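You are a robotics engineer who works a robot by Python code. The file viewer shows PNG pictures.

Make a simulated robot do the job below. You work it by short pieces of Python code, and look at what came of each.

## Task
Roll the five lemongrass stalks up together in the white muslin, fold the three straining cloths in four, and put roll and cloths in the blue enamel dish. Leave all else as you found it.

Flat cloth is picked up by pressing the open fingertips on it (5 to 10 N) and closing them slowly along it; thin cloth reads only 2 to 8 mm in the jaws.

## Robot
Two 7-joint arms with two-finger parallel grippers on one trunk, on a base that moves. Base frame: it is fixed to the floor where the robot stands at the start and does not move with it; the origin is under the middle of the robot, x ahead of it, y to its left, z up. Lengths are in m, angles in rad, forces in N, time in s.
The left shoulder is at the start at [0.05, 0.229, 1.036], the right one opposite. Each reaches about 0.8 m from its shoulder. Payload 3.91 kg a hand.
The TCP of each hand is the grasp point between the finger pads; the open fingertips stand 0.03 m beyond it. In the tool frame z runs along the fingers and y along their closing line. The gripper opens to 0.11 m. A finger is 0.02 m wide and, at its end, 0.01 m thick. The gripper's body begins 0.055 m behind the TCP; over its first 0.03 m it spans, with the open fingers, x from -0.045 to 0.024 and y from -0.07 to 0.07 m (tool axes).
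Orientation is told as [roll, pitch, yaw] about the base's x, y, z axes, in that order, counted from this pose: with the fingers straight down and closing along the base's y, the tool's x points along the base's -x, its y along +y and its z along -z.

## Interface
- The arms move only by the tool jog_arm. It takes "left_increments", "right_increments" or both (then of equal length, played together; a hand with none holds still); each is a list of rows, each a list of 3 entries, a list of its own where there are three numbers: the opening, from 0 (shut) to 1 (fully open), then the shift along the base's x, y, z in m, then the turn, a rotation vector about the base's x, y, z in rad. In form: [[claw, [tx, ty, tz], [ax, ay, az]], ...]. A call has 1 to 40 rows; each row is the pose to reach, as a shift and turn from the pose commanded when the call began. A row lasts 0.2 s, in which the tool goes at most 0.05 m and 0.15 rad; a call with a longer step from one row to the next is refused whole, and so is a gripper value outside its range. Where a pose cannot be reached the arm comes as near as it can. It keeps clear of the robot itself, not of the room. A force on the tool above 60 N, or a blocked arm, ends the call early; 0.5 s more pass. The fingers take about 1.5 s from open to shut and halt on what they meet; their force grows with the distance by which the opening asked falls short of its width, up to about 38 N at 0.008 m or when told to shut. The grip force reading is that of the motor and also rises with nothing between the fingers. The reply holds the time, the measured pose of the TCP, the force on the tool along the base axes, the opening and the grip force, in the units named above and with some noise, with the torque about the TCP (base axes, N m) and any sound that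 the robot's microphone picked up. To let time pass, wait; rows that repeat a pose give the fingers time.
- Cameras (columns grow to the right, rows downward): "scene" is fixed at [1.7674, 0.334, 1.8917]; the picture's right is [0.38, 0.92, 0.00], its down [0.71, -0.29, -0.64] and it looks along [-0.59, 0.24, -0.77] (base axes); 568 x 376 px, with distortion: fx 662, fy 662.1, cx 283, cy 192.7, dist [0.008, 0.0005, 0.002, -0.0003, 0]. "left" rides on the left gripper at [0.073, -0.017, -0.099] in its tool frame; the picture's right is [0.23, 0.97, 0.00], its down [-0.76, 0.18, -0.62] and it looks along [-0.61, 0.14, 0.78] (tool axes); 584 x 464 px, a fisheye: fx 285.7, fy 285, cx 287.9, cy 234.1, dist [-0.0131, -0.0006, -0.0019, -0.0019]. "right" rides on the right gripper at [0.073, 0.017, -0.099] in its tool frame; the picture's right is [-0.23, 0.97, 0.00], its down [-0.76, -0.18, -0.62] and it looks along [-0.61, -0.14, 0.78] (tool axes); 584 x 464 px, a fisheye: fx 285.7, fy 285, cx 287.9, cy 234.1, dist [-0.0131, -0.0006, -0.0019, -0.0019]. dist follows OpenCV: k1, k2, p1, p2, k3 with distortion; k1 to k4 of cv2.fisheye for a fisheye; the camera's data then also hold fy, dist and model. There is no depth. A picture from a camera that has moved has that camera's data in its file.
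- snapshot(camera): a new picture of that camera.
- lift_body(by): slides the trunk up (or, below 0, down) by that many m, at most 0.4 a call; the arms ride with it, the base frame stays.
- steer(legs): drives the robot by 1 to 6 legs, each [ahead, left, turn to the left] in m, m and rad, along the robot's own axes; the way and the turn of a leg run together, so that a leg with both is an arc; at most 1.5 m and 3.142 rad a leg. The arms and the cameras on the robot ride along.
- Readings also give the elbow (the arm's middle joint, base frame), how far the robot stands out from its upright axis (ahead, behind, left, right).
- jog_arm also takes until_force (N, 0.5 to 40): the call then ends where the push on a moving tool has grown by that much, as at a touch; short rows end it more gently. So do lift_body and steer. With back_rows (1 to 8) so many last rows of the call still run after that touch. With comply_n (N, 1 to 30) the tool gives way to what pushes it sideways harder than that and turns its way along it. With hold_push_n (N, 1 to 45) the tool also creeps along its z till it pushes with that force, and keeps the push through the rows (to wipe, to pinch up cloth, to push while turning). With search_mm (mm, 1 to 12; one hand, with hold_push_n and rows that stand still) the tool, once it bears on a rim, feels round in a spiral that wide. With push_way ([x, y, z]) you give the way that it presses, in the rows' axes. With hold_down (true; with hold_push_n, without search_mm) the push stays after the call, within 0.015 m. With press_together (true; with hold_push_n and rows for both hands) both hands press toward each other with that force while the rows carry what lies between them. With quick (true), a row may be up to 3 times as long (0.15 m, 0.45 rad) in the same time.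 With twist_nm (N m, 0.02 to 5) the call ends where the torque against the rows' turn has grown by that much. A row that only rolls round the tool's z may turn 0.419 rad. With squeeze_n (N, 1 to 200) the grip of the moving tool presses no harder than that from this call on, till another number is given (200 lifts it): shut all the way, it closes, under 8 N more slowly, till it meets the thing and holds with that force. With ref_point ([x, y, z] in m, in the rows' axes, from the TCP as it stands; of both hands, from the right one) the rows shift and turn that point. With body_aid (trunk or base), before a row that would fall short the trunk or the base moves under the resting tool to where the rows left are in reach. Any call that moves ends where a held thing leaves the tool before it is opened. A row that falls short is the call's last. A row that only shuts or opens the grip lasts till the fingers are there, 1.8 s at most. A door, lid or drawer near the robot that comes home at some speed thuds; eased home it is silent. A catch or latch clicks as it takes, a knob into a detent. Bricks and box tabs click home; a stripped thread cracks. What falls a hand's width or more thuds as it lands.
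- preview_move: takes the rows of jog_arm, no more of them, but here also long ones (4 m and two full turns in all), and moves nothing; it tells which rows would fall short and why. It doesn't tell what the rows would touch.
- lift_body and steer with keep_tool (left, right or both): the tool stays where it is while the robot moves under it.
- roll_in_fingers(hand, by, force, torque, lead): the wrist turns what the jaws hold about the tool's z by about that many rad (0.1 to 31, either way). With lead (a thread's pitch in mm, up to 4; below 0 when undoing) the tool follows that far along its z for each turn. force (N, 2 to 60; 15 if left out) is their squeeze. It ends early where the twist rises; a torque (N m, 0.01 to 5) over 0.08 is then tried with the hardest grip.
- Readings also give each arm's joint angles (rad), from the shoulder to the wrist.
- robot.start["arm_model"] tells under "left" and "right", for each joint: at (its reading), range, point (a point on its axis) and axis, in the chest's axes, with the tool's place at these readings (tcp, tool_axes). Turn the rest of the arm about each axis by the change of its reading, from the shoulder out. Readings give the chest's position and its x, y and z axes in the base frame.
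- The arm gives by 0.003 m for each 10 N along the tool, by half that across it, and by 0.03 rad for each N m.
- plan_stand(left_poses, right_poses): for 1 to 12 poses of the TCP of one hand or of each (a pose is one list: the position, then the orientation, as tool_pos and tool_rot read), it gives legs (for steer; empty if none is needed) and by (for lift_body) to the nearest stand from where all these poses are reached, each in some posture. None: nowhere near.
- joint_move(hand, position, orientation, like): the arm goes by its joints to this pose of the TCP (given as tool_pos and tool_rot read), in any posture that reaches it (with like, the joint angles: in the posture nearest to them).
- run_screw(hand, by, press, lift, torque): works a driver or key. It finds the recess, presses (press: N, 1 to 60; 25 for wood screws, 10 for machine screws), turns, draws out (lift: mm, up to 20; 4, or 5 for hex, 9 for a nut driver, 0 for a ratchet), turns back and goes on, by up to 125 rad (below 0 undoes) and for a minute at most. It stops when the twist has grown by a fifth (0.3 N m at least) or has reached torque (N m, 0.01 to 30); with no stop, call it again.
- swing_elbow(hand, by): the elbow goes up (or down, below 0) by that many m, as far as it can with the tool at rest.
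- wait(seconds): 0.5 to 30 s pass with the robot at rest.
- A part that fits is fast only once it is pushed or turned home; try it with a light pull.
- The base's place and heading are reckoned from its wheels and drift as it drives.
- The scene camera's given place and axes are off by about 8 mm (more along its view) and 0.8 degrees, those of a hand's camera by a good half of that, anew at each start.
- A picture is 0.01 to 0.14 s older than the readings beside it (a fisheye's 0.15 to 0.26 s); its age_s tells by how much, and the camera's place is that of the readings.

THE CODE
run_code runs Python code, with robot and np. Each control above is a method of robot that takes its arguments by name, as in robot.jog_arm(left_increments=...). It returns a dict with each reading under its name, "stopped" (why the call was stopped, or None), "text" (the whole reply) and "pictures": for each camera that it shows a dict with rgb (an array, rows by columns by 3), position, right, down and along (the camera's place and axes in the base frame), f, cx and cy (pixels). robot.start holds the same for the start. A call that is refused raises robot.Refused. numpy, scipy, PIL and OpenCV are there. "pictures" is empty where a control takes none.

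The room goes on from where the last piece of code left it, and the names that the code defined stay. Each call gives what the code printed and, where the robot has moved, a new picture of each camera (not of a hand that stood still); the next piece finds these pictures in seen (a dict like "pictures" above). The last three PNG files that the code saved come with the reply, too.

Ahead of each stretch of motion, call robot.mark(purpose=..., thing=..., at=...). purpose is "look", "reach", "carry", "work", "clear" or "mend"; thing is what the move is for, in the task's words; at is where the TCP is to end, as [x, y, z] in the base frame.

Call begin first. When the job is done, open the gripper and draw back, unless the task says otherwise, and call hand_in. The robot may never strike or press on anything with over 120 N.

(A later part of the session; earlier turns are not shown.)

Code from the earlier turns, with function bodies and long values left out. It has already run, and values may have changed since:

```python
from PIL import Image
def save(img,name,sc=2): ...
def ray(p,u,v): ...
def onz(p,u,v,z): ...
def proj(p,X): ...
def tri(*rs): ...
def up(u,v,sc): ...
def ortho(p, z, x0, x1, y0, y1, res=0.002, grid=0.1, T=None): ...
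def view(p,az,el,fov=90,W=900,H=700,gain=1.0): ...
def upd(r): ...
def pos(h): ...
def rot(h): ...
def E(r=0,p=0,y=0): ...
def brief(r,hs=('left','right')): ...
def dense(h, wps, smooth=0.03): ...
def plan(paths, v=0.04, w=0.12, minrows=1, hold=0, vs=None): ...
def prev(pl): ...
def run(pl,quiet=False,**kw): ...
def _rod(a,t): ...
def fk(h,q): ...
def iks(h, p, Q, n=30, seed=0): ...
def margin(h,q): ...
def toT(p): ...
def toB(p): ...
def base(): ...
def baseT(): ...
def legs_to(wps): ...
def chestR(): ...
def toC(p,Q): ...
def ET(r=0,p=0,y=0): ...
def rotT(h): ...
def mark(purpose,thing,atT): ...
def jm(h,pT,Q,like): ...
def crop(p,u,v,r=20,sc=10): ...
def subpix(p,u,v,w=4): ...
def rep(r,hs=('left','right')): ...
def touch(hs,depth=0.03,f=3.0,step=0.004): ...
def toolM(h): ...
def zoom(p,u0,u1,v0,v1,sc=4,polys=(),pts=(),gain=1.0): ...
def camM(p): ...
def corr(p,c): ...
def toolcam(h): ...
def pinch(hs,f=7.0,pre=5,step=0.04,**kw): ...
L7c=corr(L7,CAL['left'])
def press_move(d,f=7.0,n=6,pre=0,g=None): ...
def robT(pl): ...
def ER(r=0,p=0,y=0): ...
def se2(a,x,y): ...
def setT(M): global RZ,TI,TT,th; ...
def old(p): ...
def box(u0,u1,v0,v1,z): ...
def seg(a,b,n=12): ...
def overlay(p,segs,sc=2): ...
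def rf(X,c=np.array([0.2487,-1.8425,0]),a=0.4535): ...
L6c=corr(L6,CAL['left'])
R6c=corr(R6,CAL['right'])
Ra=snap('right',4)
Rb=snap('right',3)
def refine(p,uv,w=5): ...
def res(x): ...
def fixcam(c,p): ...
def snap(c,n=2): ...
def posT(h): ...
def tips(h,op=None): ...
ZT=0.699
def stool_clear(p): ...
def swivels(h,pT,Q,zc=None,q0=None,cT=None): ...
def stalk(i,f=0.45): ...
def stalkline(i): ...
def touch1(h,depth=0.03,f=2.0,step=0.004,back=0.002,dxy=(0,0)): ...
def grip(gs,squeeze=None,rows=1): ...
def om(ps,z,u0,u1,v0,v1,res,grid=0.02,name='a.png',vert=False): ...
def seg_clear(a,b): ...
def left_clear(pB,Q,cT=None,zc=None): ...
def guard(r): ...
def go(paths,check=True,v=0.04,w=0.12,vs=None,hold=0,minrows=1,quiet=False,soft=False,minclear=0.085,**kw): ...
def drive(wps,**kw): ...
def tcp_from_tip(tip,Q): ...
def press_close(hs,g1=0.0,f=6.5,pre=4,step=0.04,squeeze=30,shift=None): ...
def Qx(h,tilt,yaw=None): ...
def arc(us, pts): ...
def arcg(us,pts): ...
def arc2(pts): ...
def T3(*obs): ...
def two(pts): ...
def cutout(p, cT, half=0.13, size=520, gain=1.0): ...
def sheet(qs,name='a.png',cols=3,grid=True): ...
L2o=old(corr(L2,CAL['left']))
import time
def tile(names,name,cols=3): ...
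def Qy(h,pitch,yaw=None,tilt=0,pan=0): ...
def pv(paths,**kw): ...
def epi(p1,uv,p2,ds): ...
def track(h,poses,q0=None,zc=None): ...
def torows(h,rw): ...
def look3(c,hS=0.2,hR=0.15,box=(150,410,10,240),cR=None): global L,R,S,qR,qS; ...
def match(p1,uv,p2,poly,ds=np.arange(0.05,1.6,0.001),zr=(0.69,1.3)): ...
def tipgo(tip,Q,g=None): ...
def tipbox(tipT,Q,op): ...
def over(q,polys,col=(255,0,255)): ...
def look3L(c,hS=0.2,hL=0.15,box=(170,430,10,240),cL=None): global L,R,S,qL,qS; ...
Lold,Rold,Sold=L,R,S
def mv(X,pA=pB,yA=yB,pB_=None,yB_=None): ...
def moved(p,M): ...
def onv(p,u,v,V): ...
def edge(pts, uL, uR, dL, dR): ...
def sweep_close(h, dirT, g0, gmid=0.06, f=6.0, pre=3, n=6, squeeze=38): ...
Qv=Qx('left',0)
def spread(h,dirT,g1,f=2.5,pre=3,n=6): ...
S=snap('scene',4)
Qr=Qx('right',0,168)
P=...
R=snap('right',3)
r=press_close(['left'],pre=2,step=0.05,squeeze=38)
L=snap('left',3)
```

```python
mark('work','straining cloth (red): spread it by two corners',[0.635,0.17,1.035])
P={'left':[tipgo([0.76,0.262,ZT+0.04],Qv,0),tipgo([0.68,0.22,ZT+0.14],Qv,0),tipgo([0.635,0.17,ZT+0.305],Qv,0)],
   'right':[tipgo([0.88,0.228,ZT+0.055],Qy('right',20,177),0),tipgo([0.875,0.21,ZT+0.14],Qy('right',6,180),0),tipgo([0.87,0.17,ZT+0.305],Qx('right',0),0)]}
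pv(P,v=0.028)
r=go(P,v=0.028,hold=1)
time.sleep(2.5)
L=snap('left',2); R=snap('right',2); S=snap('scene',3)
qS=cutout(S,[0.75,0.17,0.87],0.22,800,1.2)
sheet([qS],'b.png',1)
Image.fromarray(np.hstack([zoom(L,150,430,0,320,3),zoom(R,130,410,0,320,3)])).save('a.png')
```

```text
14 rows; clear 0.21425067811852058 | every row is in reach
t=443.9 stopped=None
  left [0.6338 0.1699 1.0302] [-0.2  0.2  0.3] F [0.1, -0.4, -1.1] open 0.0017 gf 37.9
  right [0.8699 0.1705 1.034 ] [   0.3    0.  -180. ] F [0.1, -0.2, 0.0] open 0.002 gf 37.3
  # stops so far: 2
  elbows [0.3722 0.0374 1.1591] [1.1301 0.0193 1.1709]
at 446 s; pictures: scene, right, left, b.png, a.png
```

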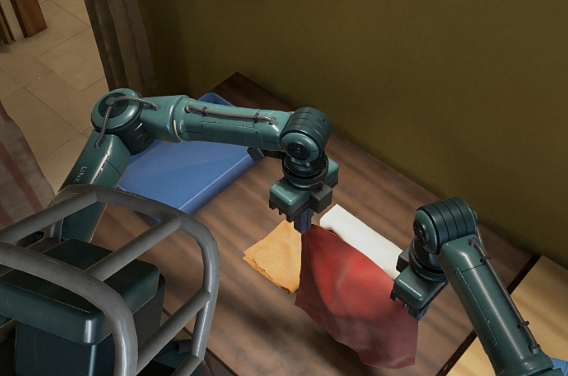

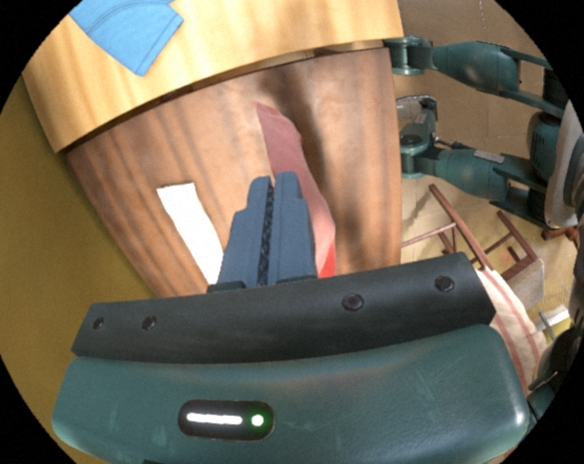

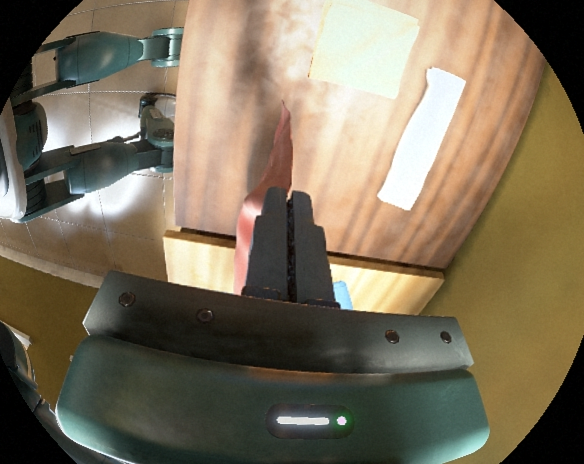

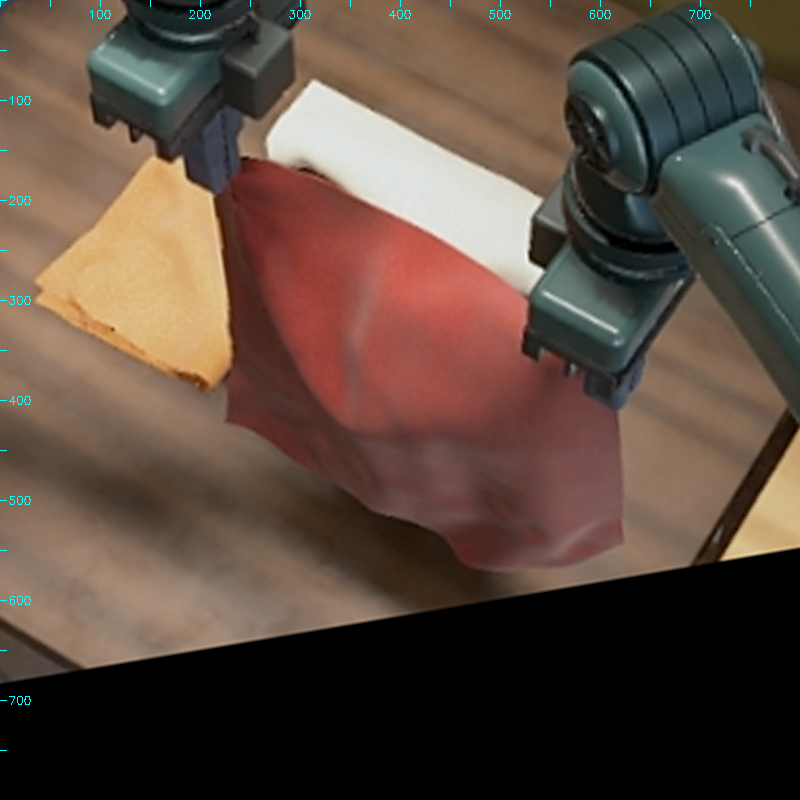

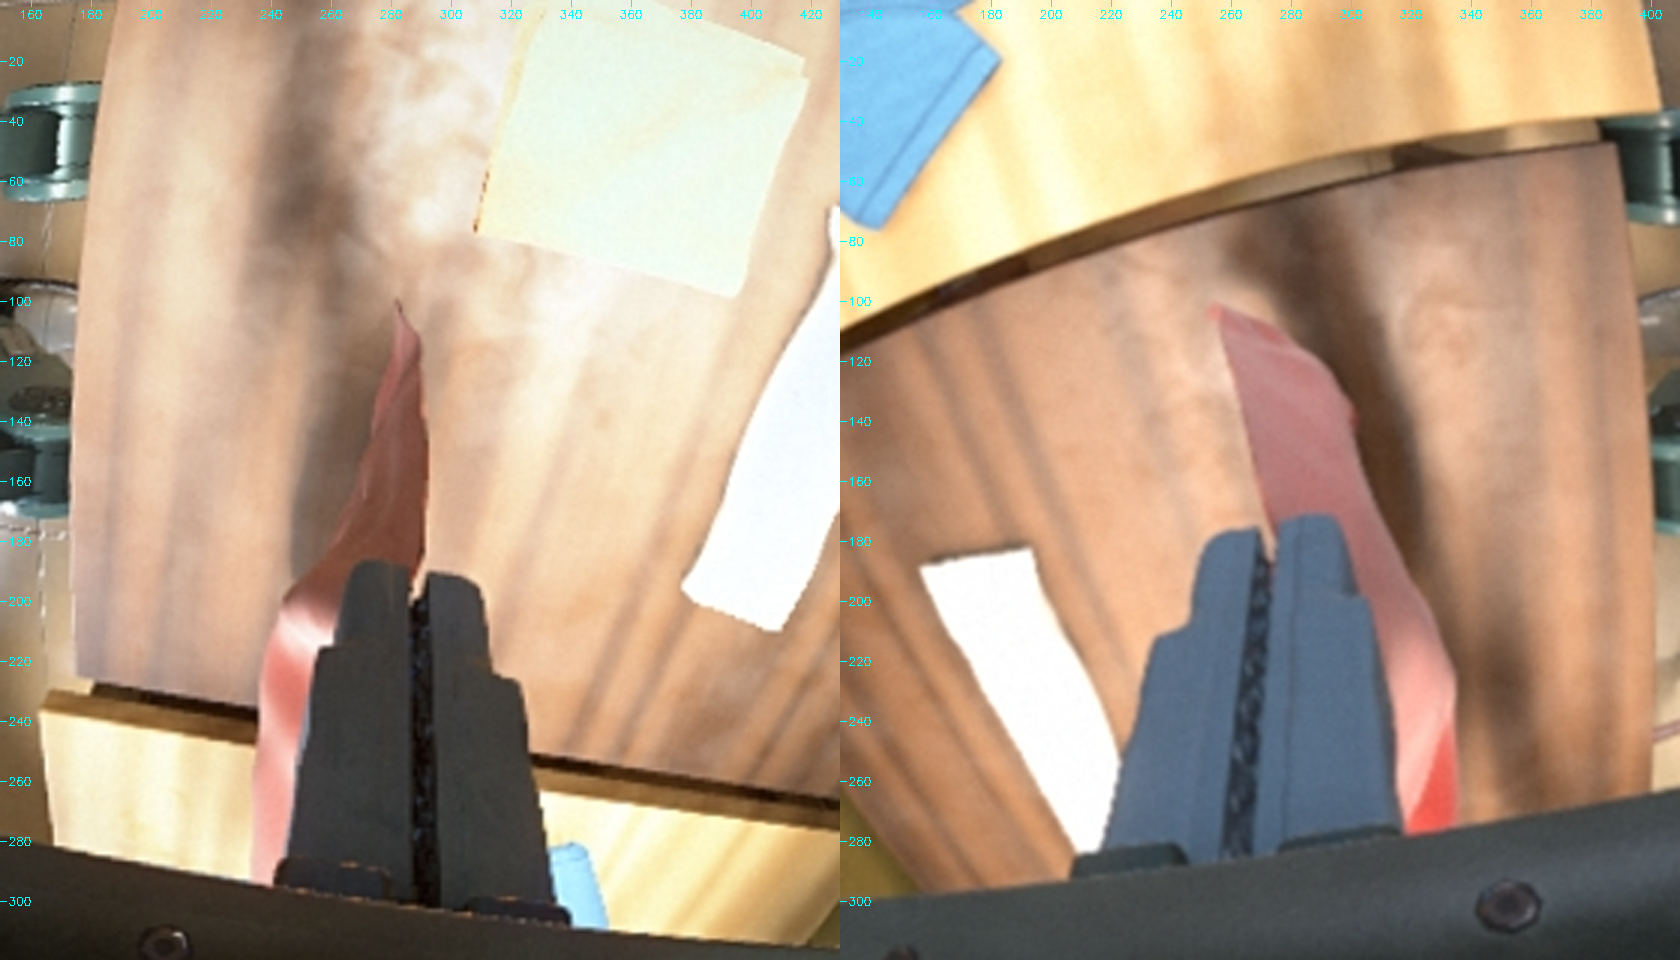

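```python
print('D',T3((qS,227,421),(L,282,99)),'C',T3((qS,622,542),(R,254,102)))
for uv in [(300,468),(400,520),(470,568),(550,568),(238,160),(300,170),(400,215),(525,296),(617,410)]: print(uv,onv(qS,*uv,0.17).round(3))
print([toT(t).mean(0).round(4) for t in tips('left')+tips('right')])
Image.fromarray(np.hstack([zoom(L,260,320,170,230,12,gain=1.5),zoom(R,240,300,155,215,12,gain=1.2)])).save('a.png')
```

```text
D (array([0.6263, 0.1633, 0.7394]), array([0.0007, 0.0007])) C (array([0.8787, 0.203 , 0.7839]), array([0.002, 0.002]))
(300, 468) [0.676 0.17  0.719]
(400, 520) [0.75  0.17  0.727]
(470, 568) [0.801 0.17  0.717]
(550, 568) [0.853 0.17  0.775]
(238, 160) [0.653 0.17  1.018]
(300, 170) [0.692 0.17  1.038]
(400, 215) [0.75  0.17  1.045]
(525, 296) [0.821 0.17  1.033]
(617, 410) [0.877 0.17  0.978]
[array([0.6337, 0.1639, 1.0002]), array([0.6337, 0.1756, 1.0002]), array([0.8699, 0.1764, 1.0039]), array([0.8699, 0.1644, 1.004 ])]
at 446 s; pictures: a.png
```

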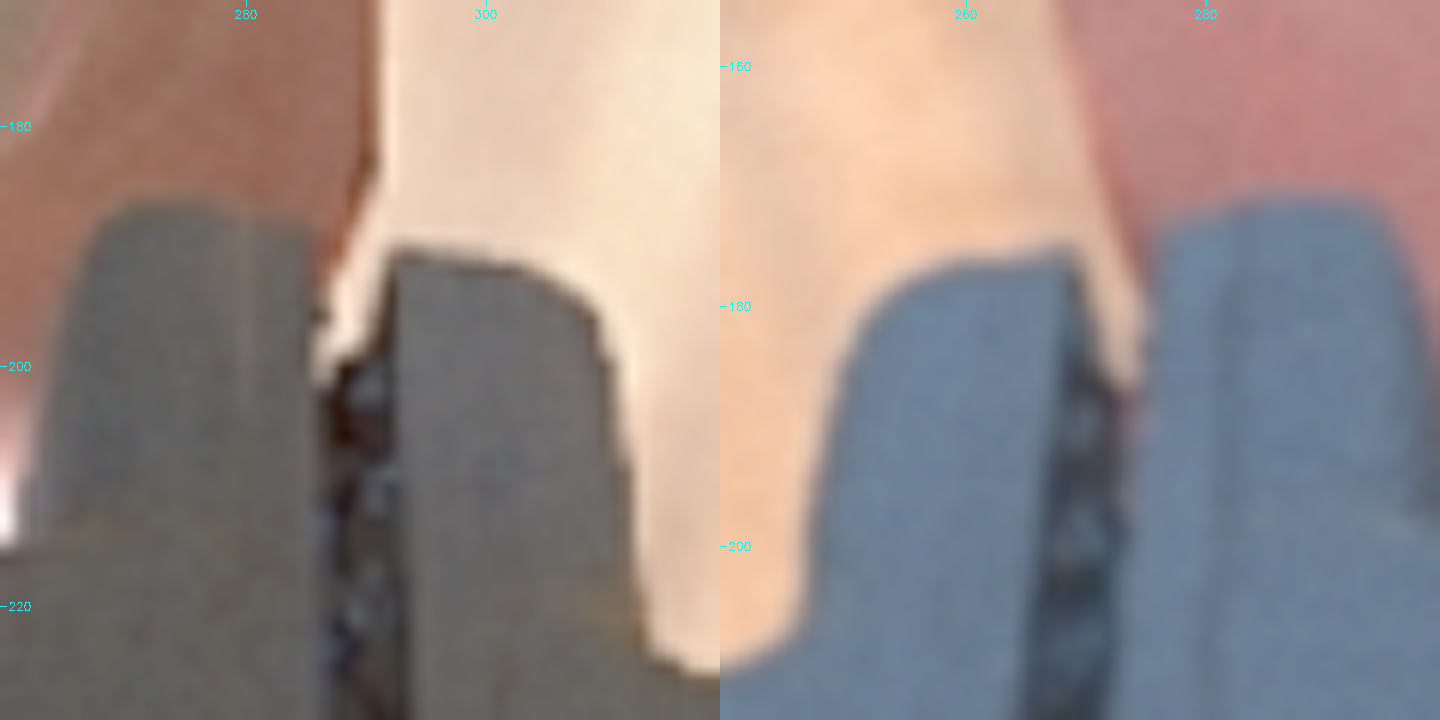

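```python
R=snap('right',8); S=snap('scene',10); L=snap('left',6)
qS2=cutout(S,[0.84,0.18,0.77],0.08,800,1.6); qR2=cutout(R,[0.85,0.19,0.77],0.07,800,1.0)
sheet([qS2,qR2],'b.png',2)
Image.fromarray(L['rgb']).resize((1168,928),Image.BICUBIC).save('a.png')
```

```text
at 446 s; pictures: b.png, a.png
```

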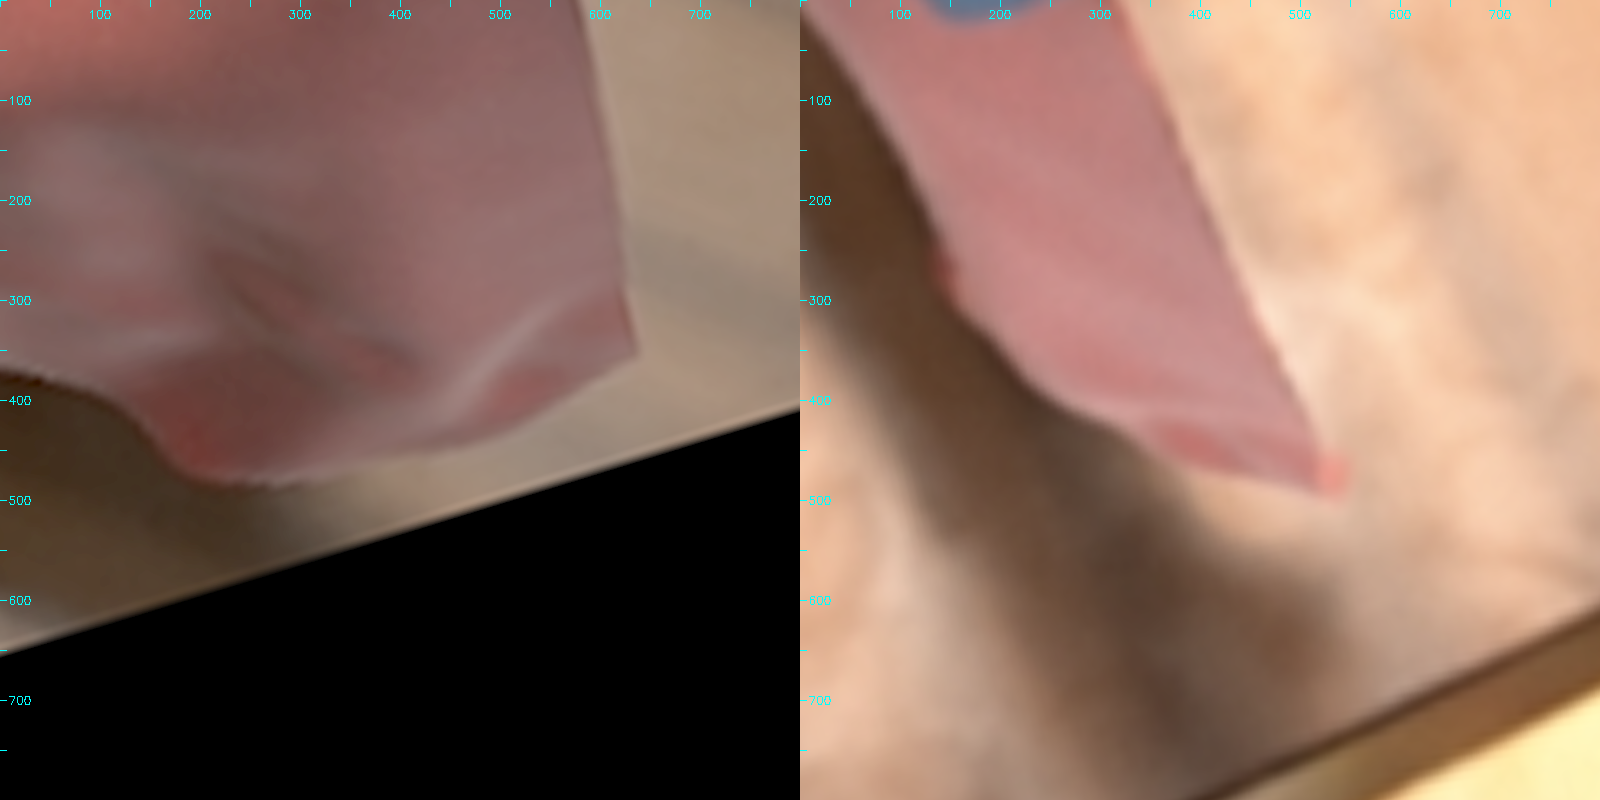

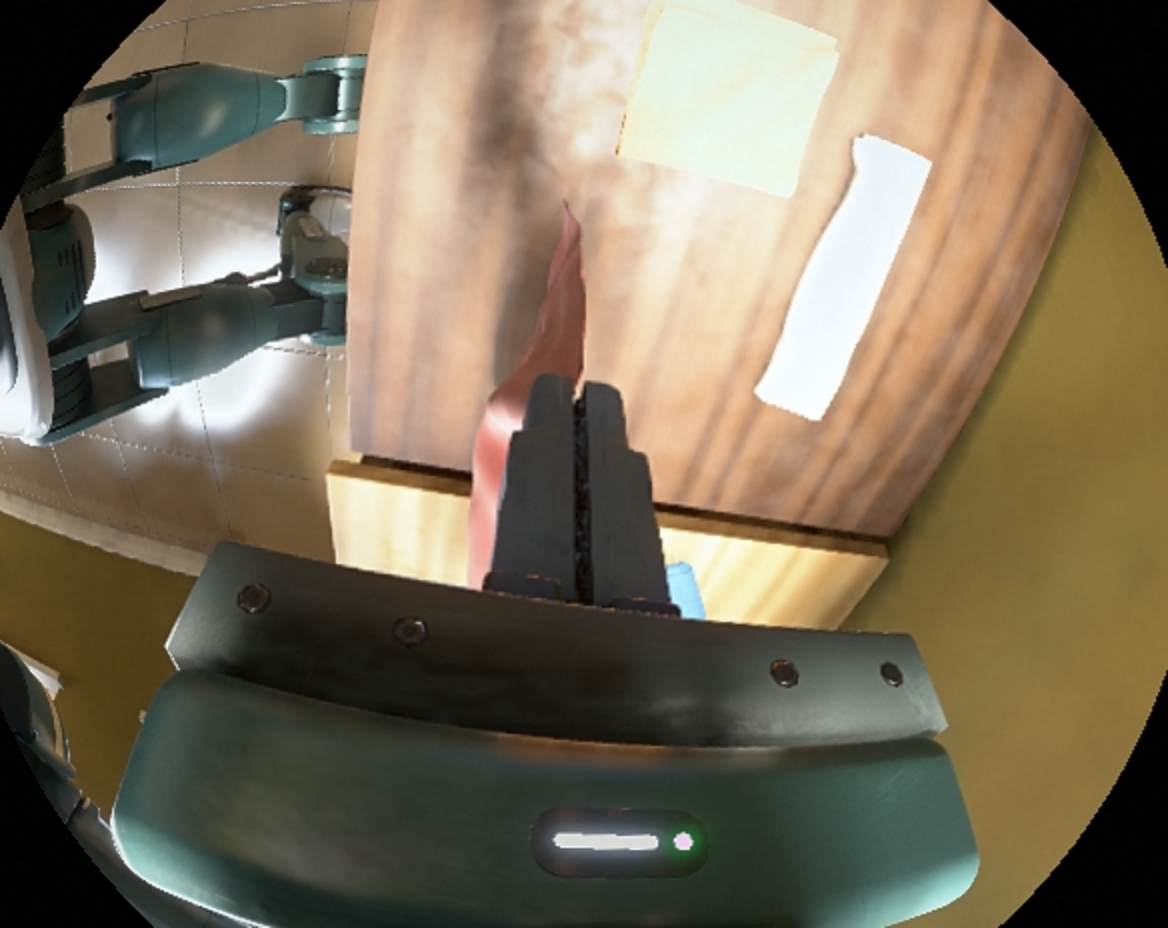

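```python
mark('work','straining cloth (red): lay it down for the first fold',[0.617,0.055,0.845])
uL,uR=0.618,0.883
P=two([(uL,v,z+0.0025,0,uR,v,z,0) for v,z in ((0.225,0.295),(0.225,0.272),(0.205,0.247),(0.16,0.212),(0.11,0.168),(0.07,0.13),(0.052,0.118))])
pv(P,v=0.02)
r=go(P,v=0.02,hold=1)
time.sleep(1.0)
L=snap('left',2); R=snap('right',2); S=snap('scene',3)
om([S,L,R],ZT+0.002,0.56,0.94,0.0,0.32,0.00065,0.02,'a.png')
```

```text
17 rows; clear 0.1582420435508887 | every row is in reach
t=449.6 stopped=None
  left [0.6188 0.0517 0.8499] [ 0.4  0.2 -0.2] F [1.8, 0.9, -1.0] open 0.0017 gf 38.3
  right [0.8828 0.0521 0.8465] [   0.    -0.4 -179.8] F [-1.5, -1.0, 0.0] open 0.002 gf 37.9
  # stops so far: 2
  elbows [0.3232 0.0113 1.0709] [ 1.1792 -0.0119  1.084 ]
at 450 s; pictures: scene, right, left, a.png
```

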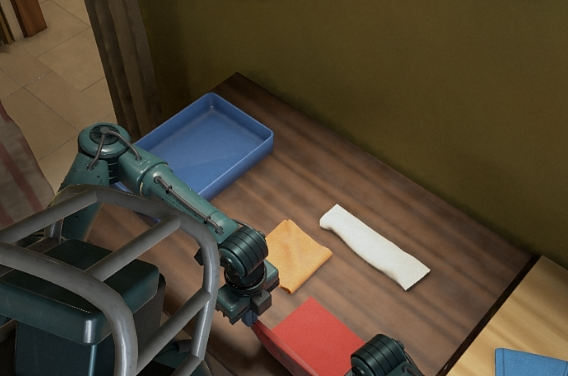

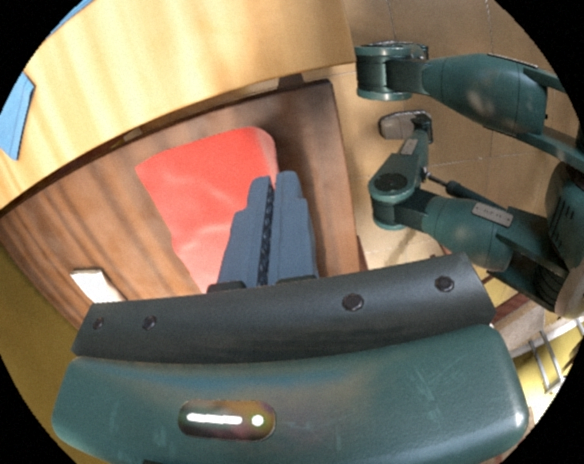

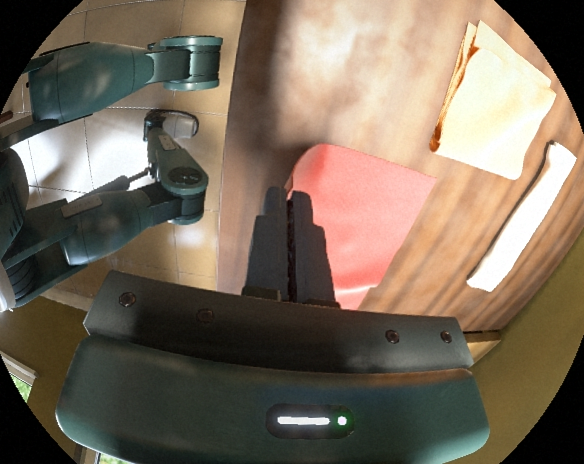

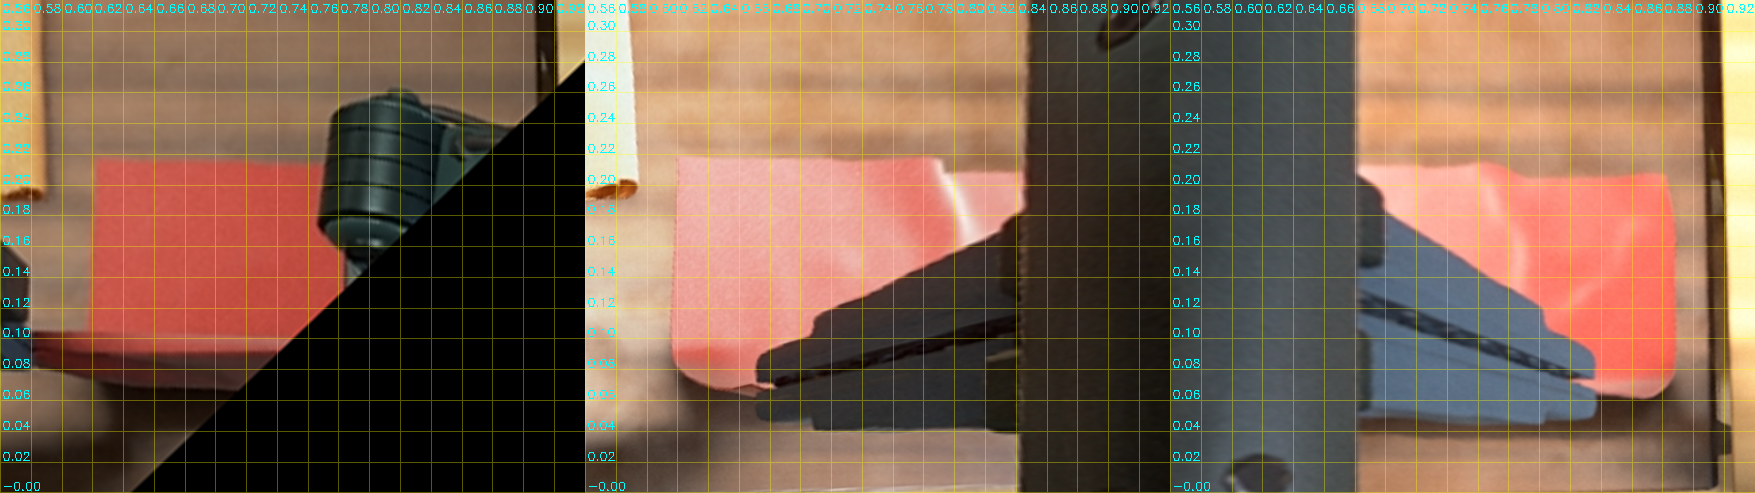

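```python
mark('work','straining cloth (red): first fold',[0.622,0.20,0.74])
P=two([(0.620,0.092,0.1145,0,0.883,0.088,0.112,0),(0.621,0.14,0.09,-3,0.884,0.132,0.088,-3),(0.622,0.18,0.052,-8,0.885,0.17,0.05,-8),(0.622,0.199,0.0135,-10,0.885,0.188,0.011,-10)])
pv(P,v=0.02)
r=go(P,v=0.02,hold=1)
L=snap('left',3); R=snap('right',3); S=snap('scene',3)
Image.fromarray(np.hstack([zoom(L,120,420,80,310,3,gain=1.0),zoom(R,150,450,80,310,3,gain=1.0)])).save('a.png')
om([L,R],ZT+0.002,0.58,0.92,0.04,0.26,0.0004,0.02,'b.png')
```

```text
11 rows; clear 0.16183260098477462 | every row is in reach
t=452.5 stopped=None
  left [0.622  0.204  0.7414] [-10.    0.2   0.2] F [0.0, -0.3, -0.9] open 0.0017 gf 38.3
  right [0.8852 0.1927 0.7396] [  9.7   0.4 179.8] F [0.1, 0.0, -0.2] open 0.002 gf 37.4
  # stops so far: 2
  elbows [0.4099 0.0449 1.019 ] [1.0979 0.0349 1.031 ]
at 452 s; pictures: scene, right, left, a.png, b.png
```

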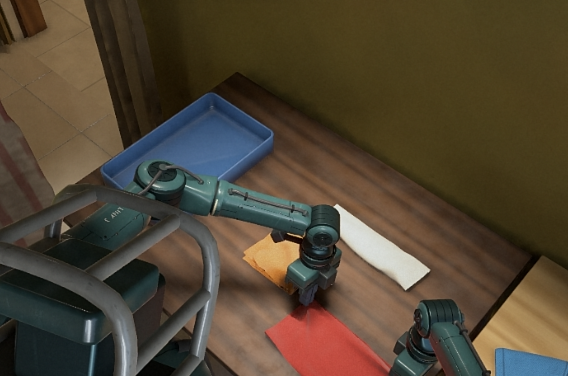

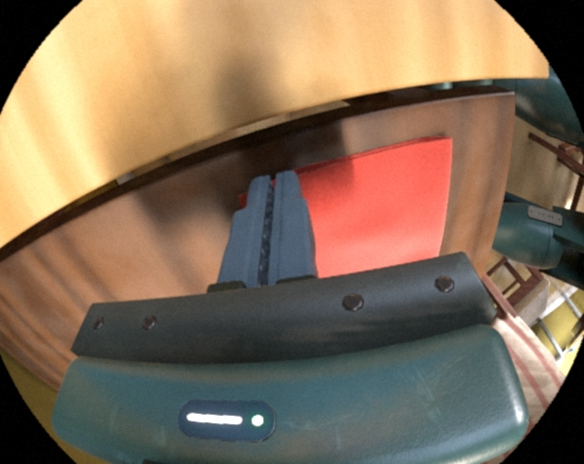

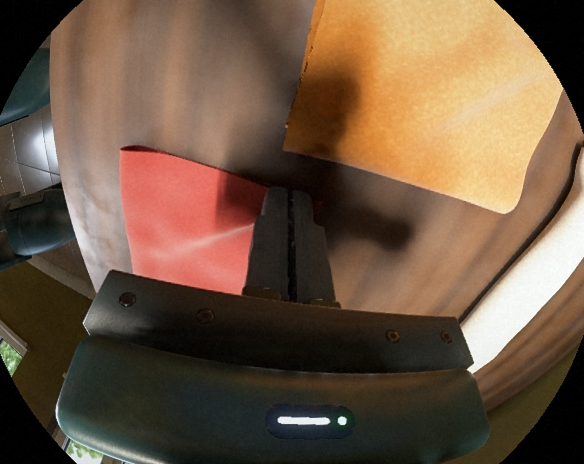

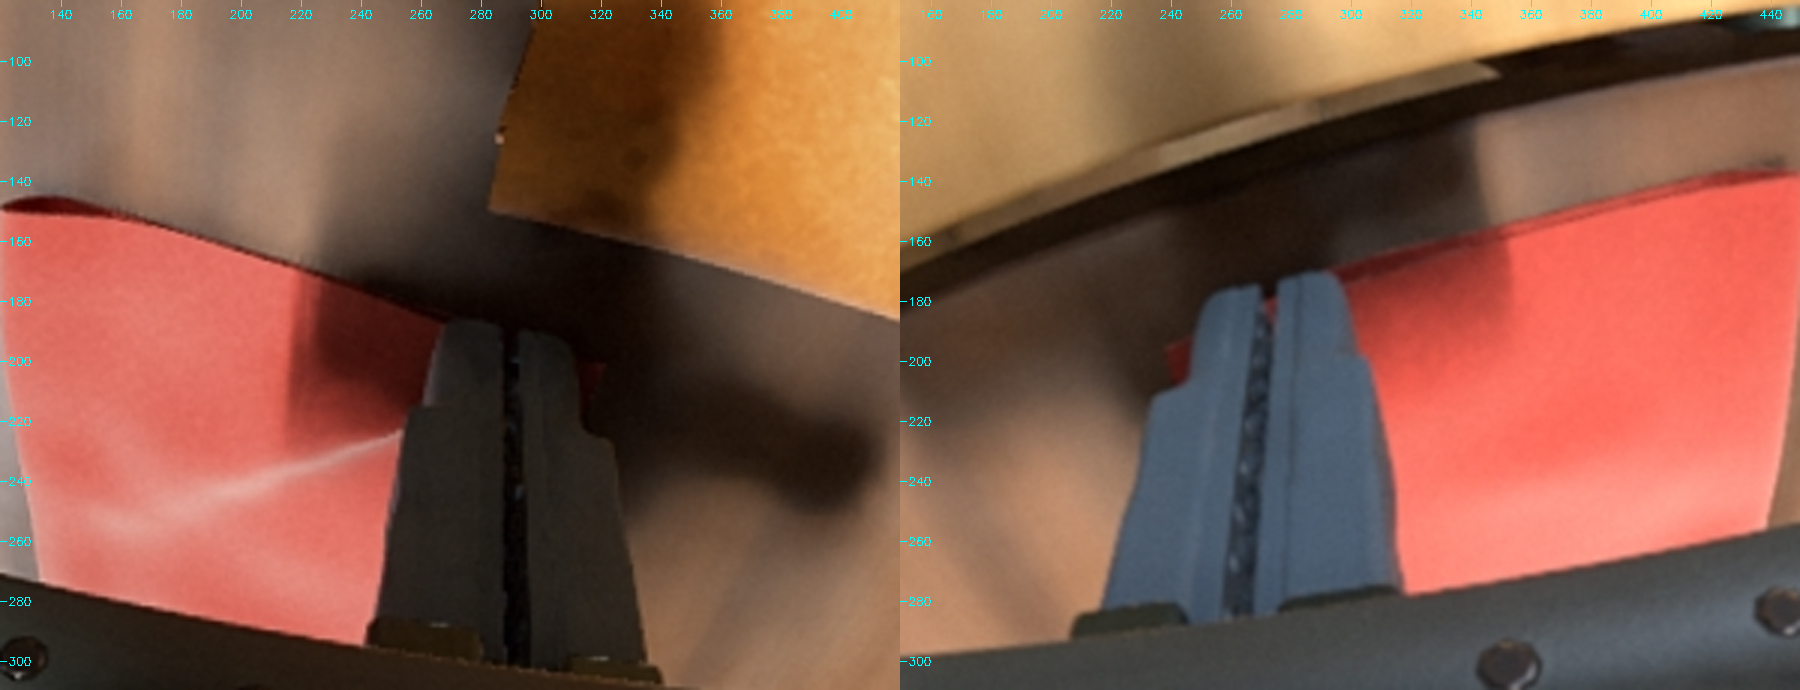

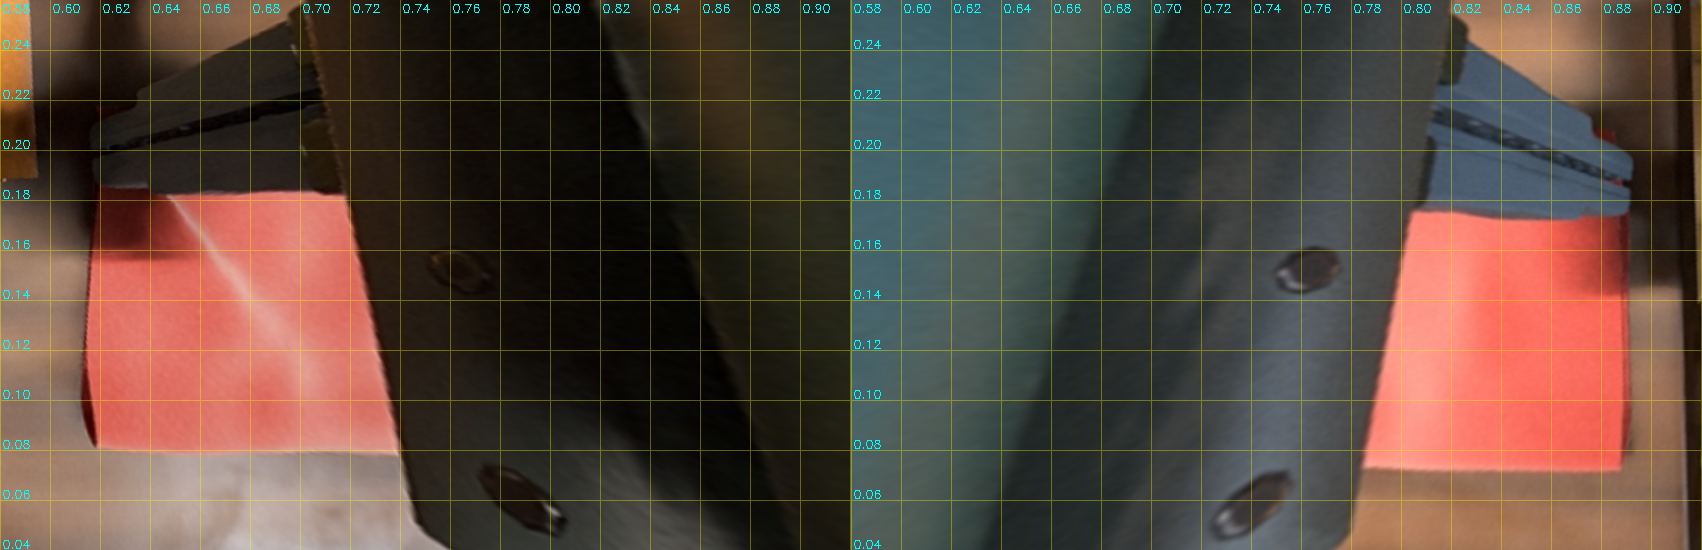

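```python
mark('clear','straining cloth (red)',[0.63,0.22,0.80])
P=two([(0.622,0.209,0.0135,-10,0.885,0.198,0.011,-10),(0.622,0.232,0.0145,-8,0.885,0.221,0.012,-8),(0.624,0.237,0.035,-4,0.885,0.226,0.033,-4),(0.635,0.21,0.075,0,0.885,0.20,0.075,0)])
for h in P: P[h]=[(p,Q,0.2) for p,Q,g in P[h]]
r=go(P,vs=[0.003,0.01,0.018,0.025],hold=1)
L=snap('left',3); R=snap('right',3); S=snap('scene',3)
Image.fromarray(np.hstack([zoom(L,120,420,60,310,3,gain=1.0),zoom(R,150,450,60,310,3,gain=1.0)])).save('a.png')
om([L,R],ZT+0.003,0.58,0.92,0.04,0.26,0.0004,0.02,'b.png')
```

```text
t=455.0 stopped=None
  left [0.6342 0.21   0.8049] [-0.2 -0.2  0. ] F [0.3, -0.1, -1.1] open 0.0216 gf 0.0
  right [0.8854 0.201  0.8045] [  0.5   0.1 180. ] F [0.1, -0.3, 0.1] open 0.0213 gf 0.1
  # stops so far: 2
  elbows [0.3892 0.045  1.054 ] [1.1239 0.0283 1.0689]
at 455 s; pictures: scene, right, left, a.png, b.png
```

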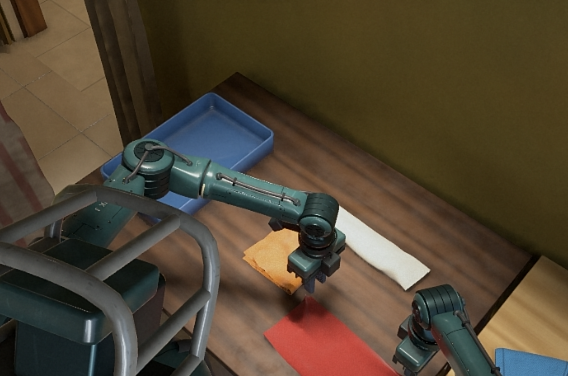

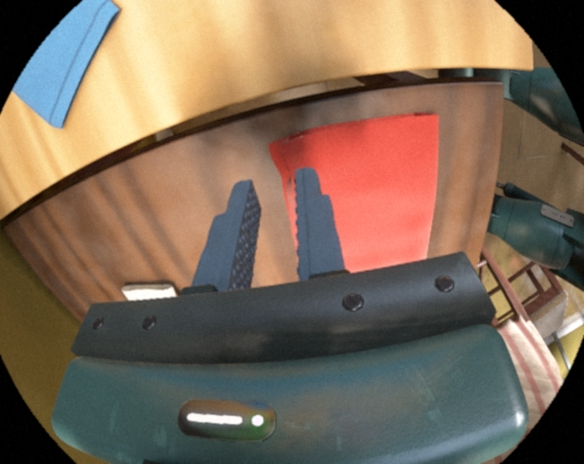

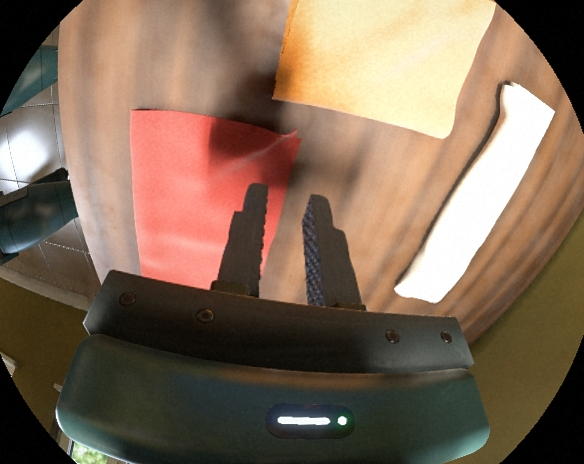

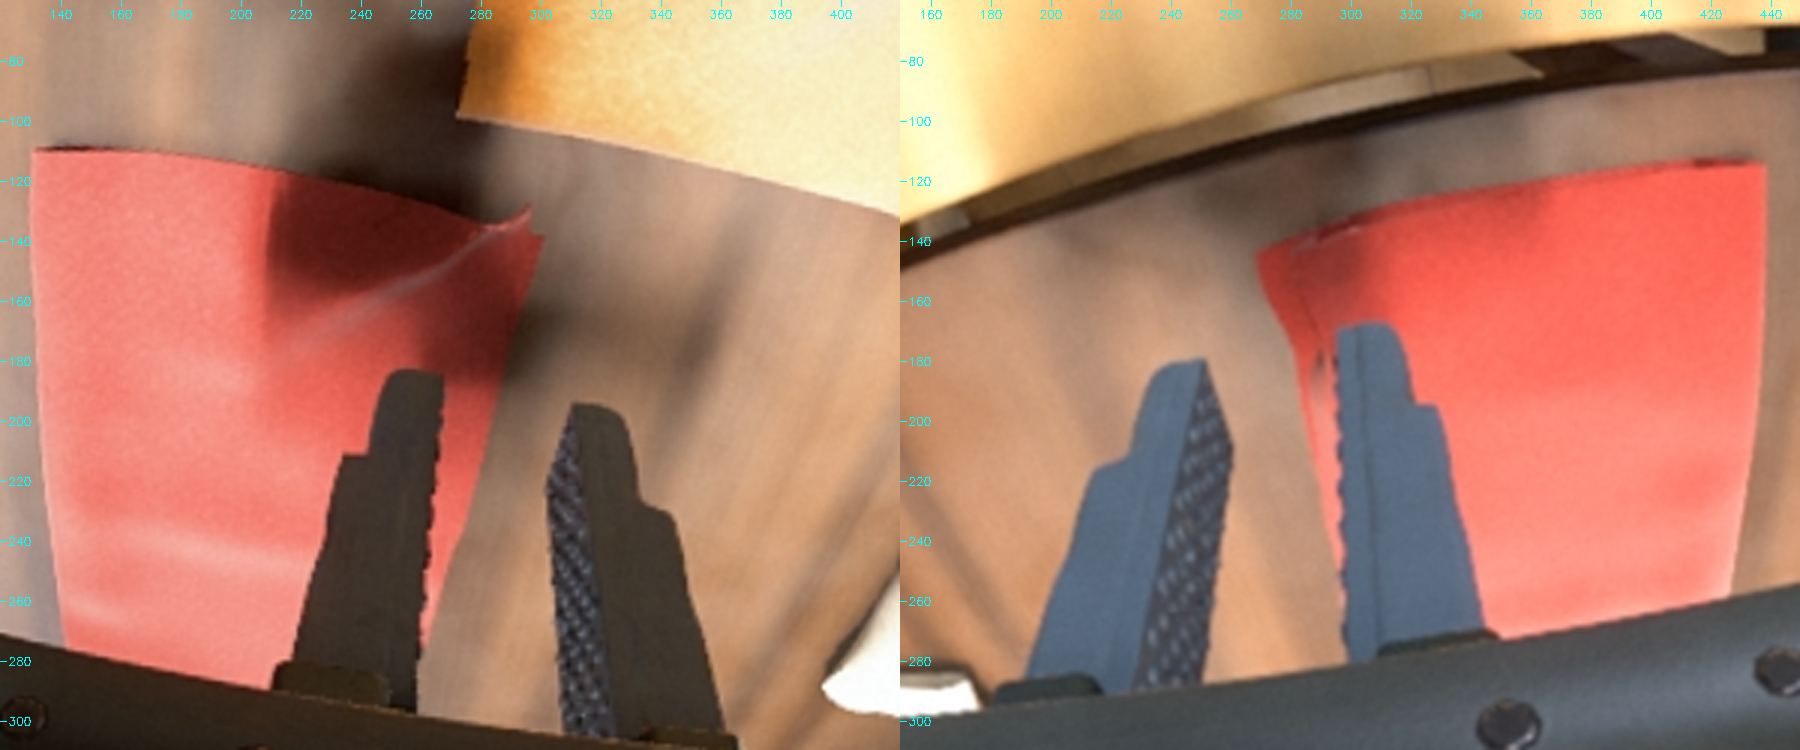

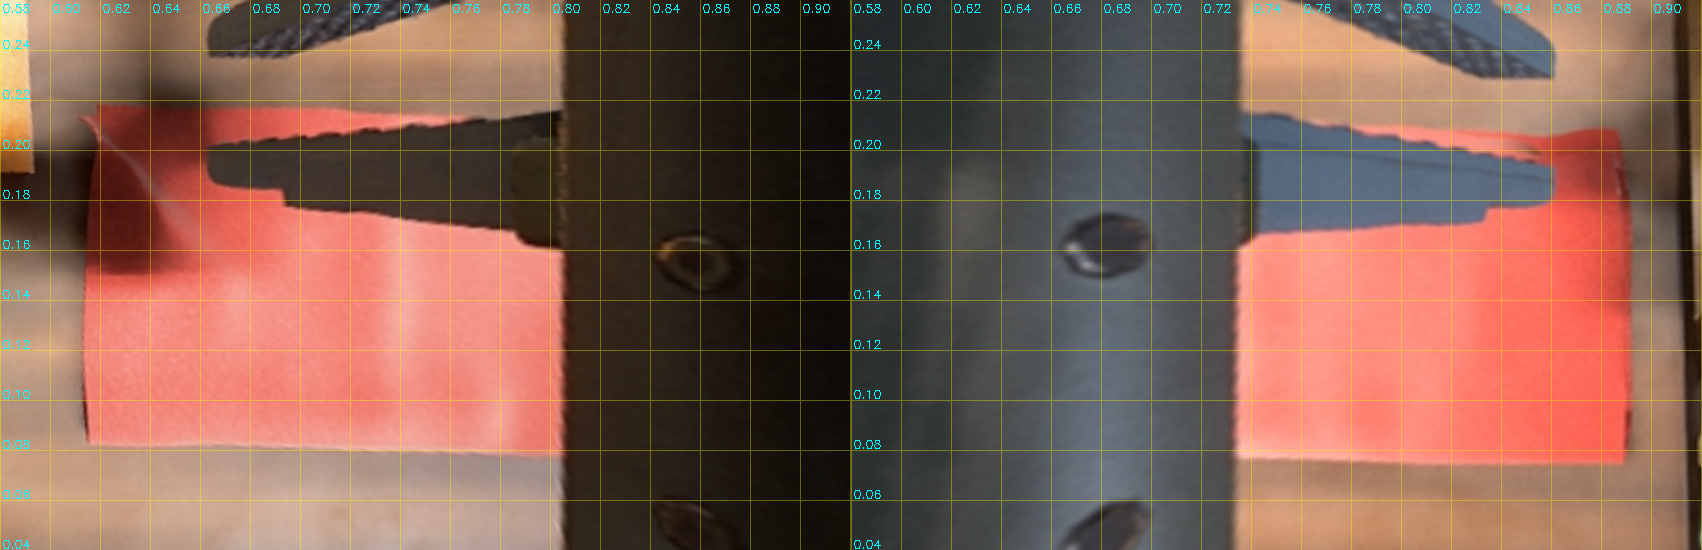

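```python
def onZ(p,u,v,z): 
    o,d=ray(p,u,v); return o+d*(z-o[2])/d[2]
cL=[(276,126),(476,169),(256,289)]; cR=[(287,151),(115,212)]
cs6=[(280,93),(416,121),(375,228),(262,215)]
for z in (0.757,0.762,0.767):
    X=np.array([onZ(L6c,*c_,z) for c_ in cs6]); print(z,[round(float(np.linalg.norm(X[i]-X[(i+1)%4])),3) for i in range(4)])
    X=np.array([onZ(R6c,*c_,z) for c_ in [(289,107),(163,152),(216,247),(321,221)]]); print(z,[round(float(np.linalg.norm(X[i]-X[(i+1)%4])),3) for i in range(4)])
    X=np.array([onZ(L7c,*c_,z) for c_ in cL]); print(z,np.linalg.norm(X[0]-X[1]).round(3),np.linalg.norm(X[0]-X[2]).round(3))
```

```text
0.757 [0.239, 0.24, 0.237, 0.241]
0.757 [0.24, 0.241, 0.236, 0.239]
0.757 0.245 0.242
0.762 [0.237, 0.238, 0.235, 0.239]
0.762 [0.237, 0.238, 0.233, 0.236]
0.762 0.24 0.238
0.767 [0.234, 0.235, 0.232, 0.236]
0.767 [0.235, 0.235, 0.231, 0.233]
0.767 0.236 0.234
at 455 s; pictures: none, as the robot has not moved
```

```python
qs=[cutout(Rold,[1.45,0.05,0.76],0.3,600),cutout(Lold,[1.45,0.1,0.76],0.3,600),cutout(Lold,[1.6,0.45,0.76],0.3,600),cutout(L2o,[1.45,0.3,0.74],0.45,600,0.7),cutout(Rb,[1.4,0.3,0.74],0.45,600,0.8),cutout(Ra,[1.4,0.3,0.74],0.45,600,0.8)]
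sheet(qs,'a.png',3)
tile(['La','Ra','Lb','Rb','Lc','Rc'],'b.png')
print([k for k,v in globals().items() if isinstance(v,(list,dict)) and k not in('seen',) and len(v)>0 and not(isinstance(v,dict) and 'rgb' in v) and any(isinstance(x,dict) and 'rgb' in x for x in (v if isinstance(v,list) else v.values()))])
```

```text
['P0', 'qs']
at 455 s; pictures: a.png, b.png
```

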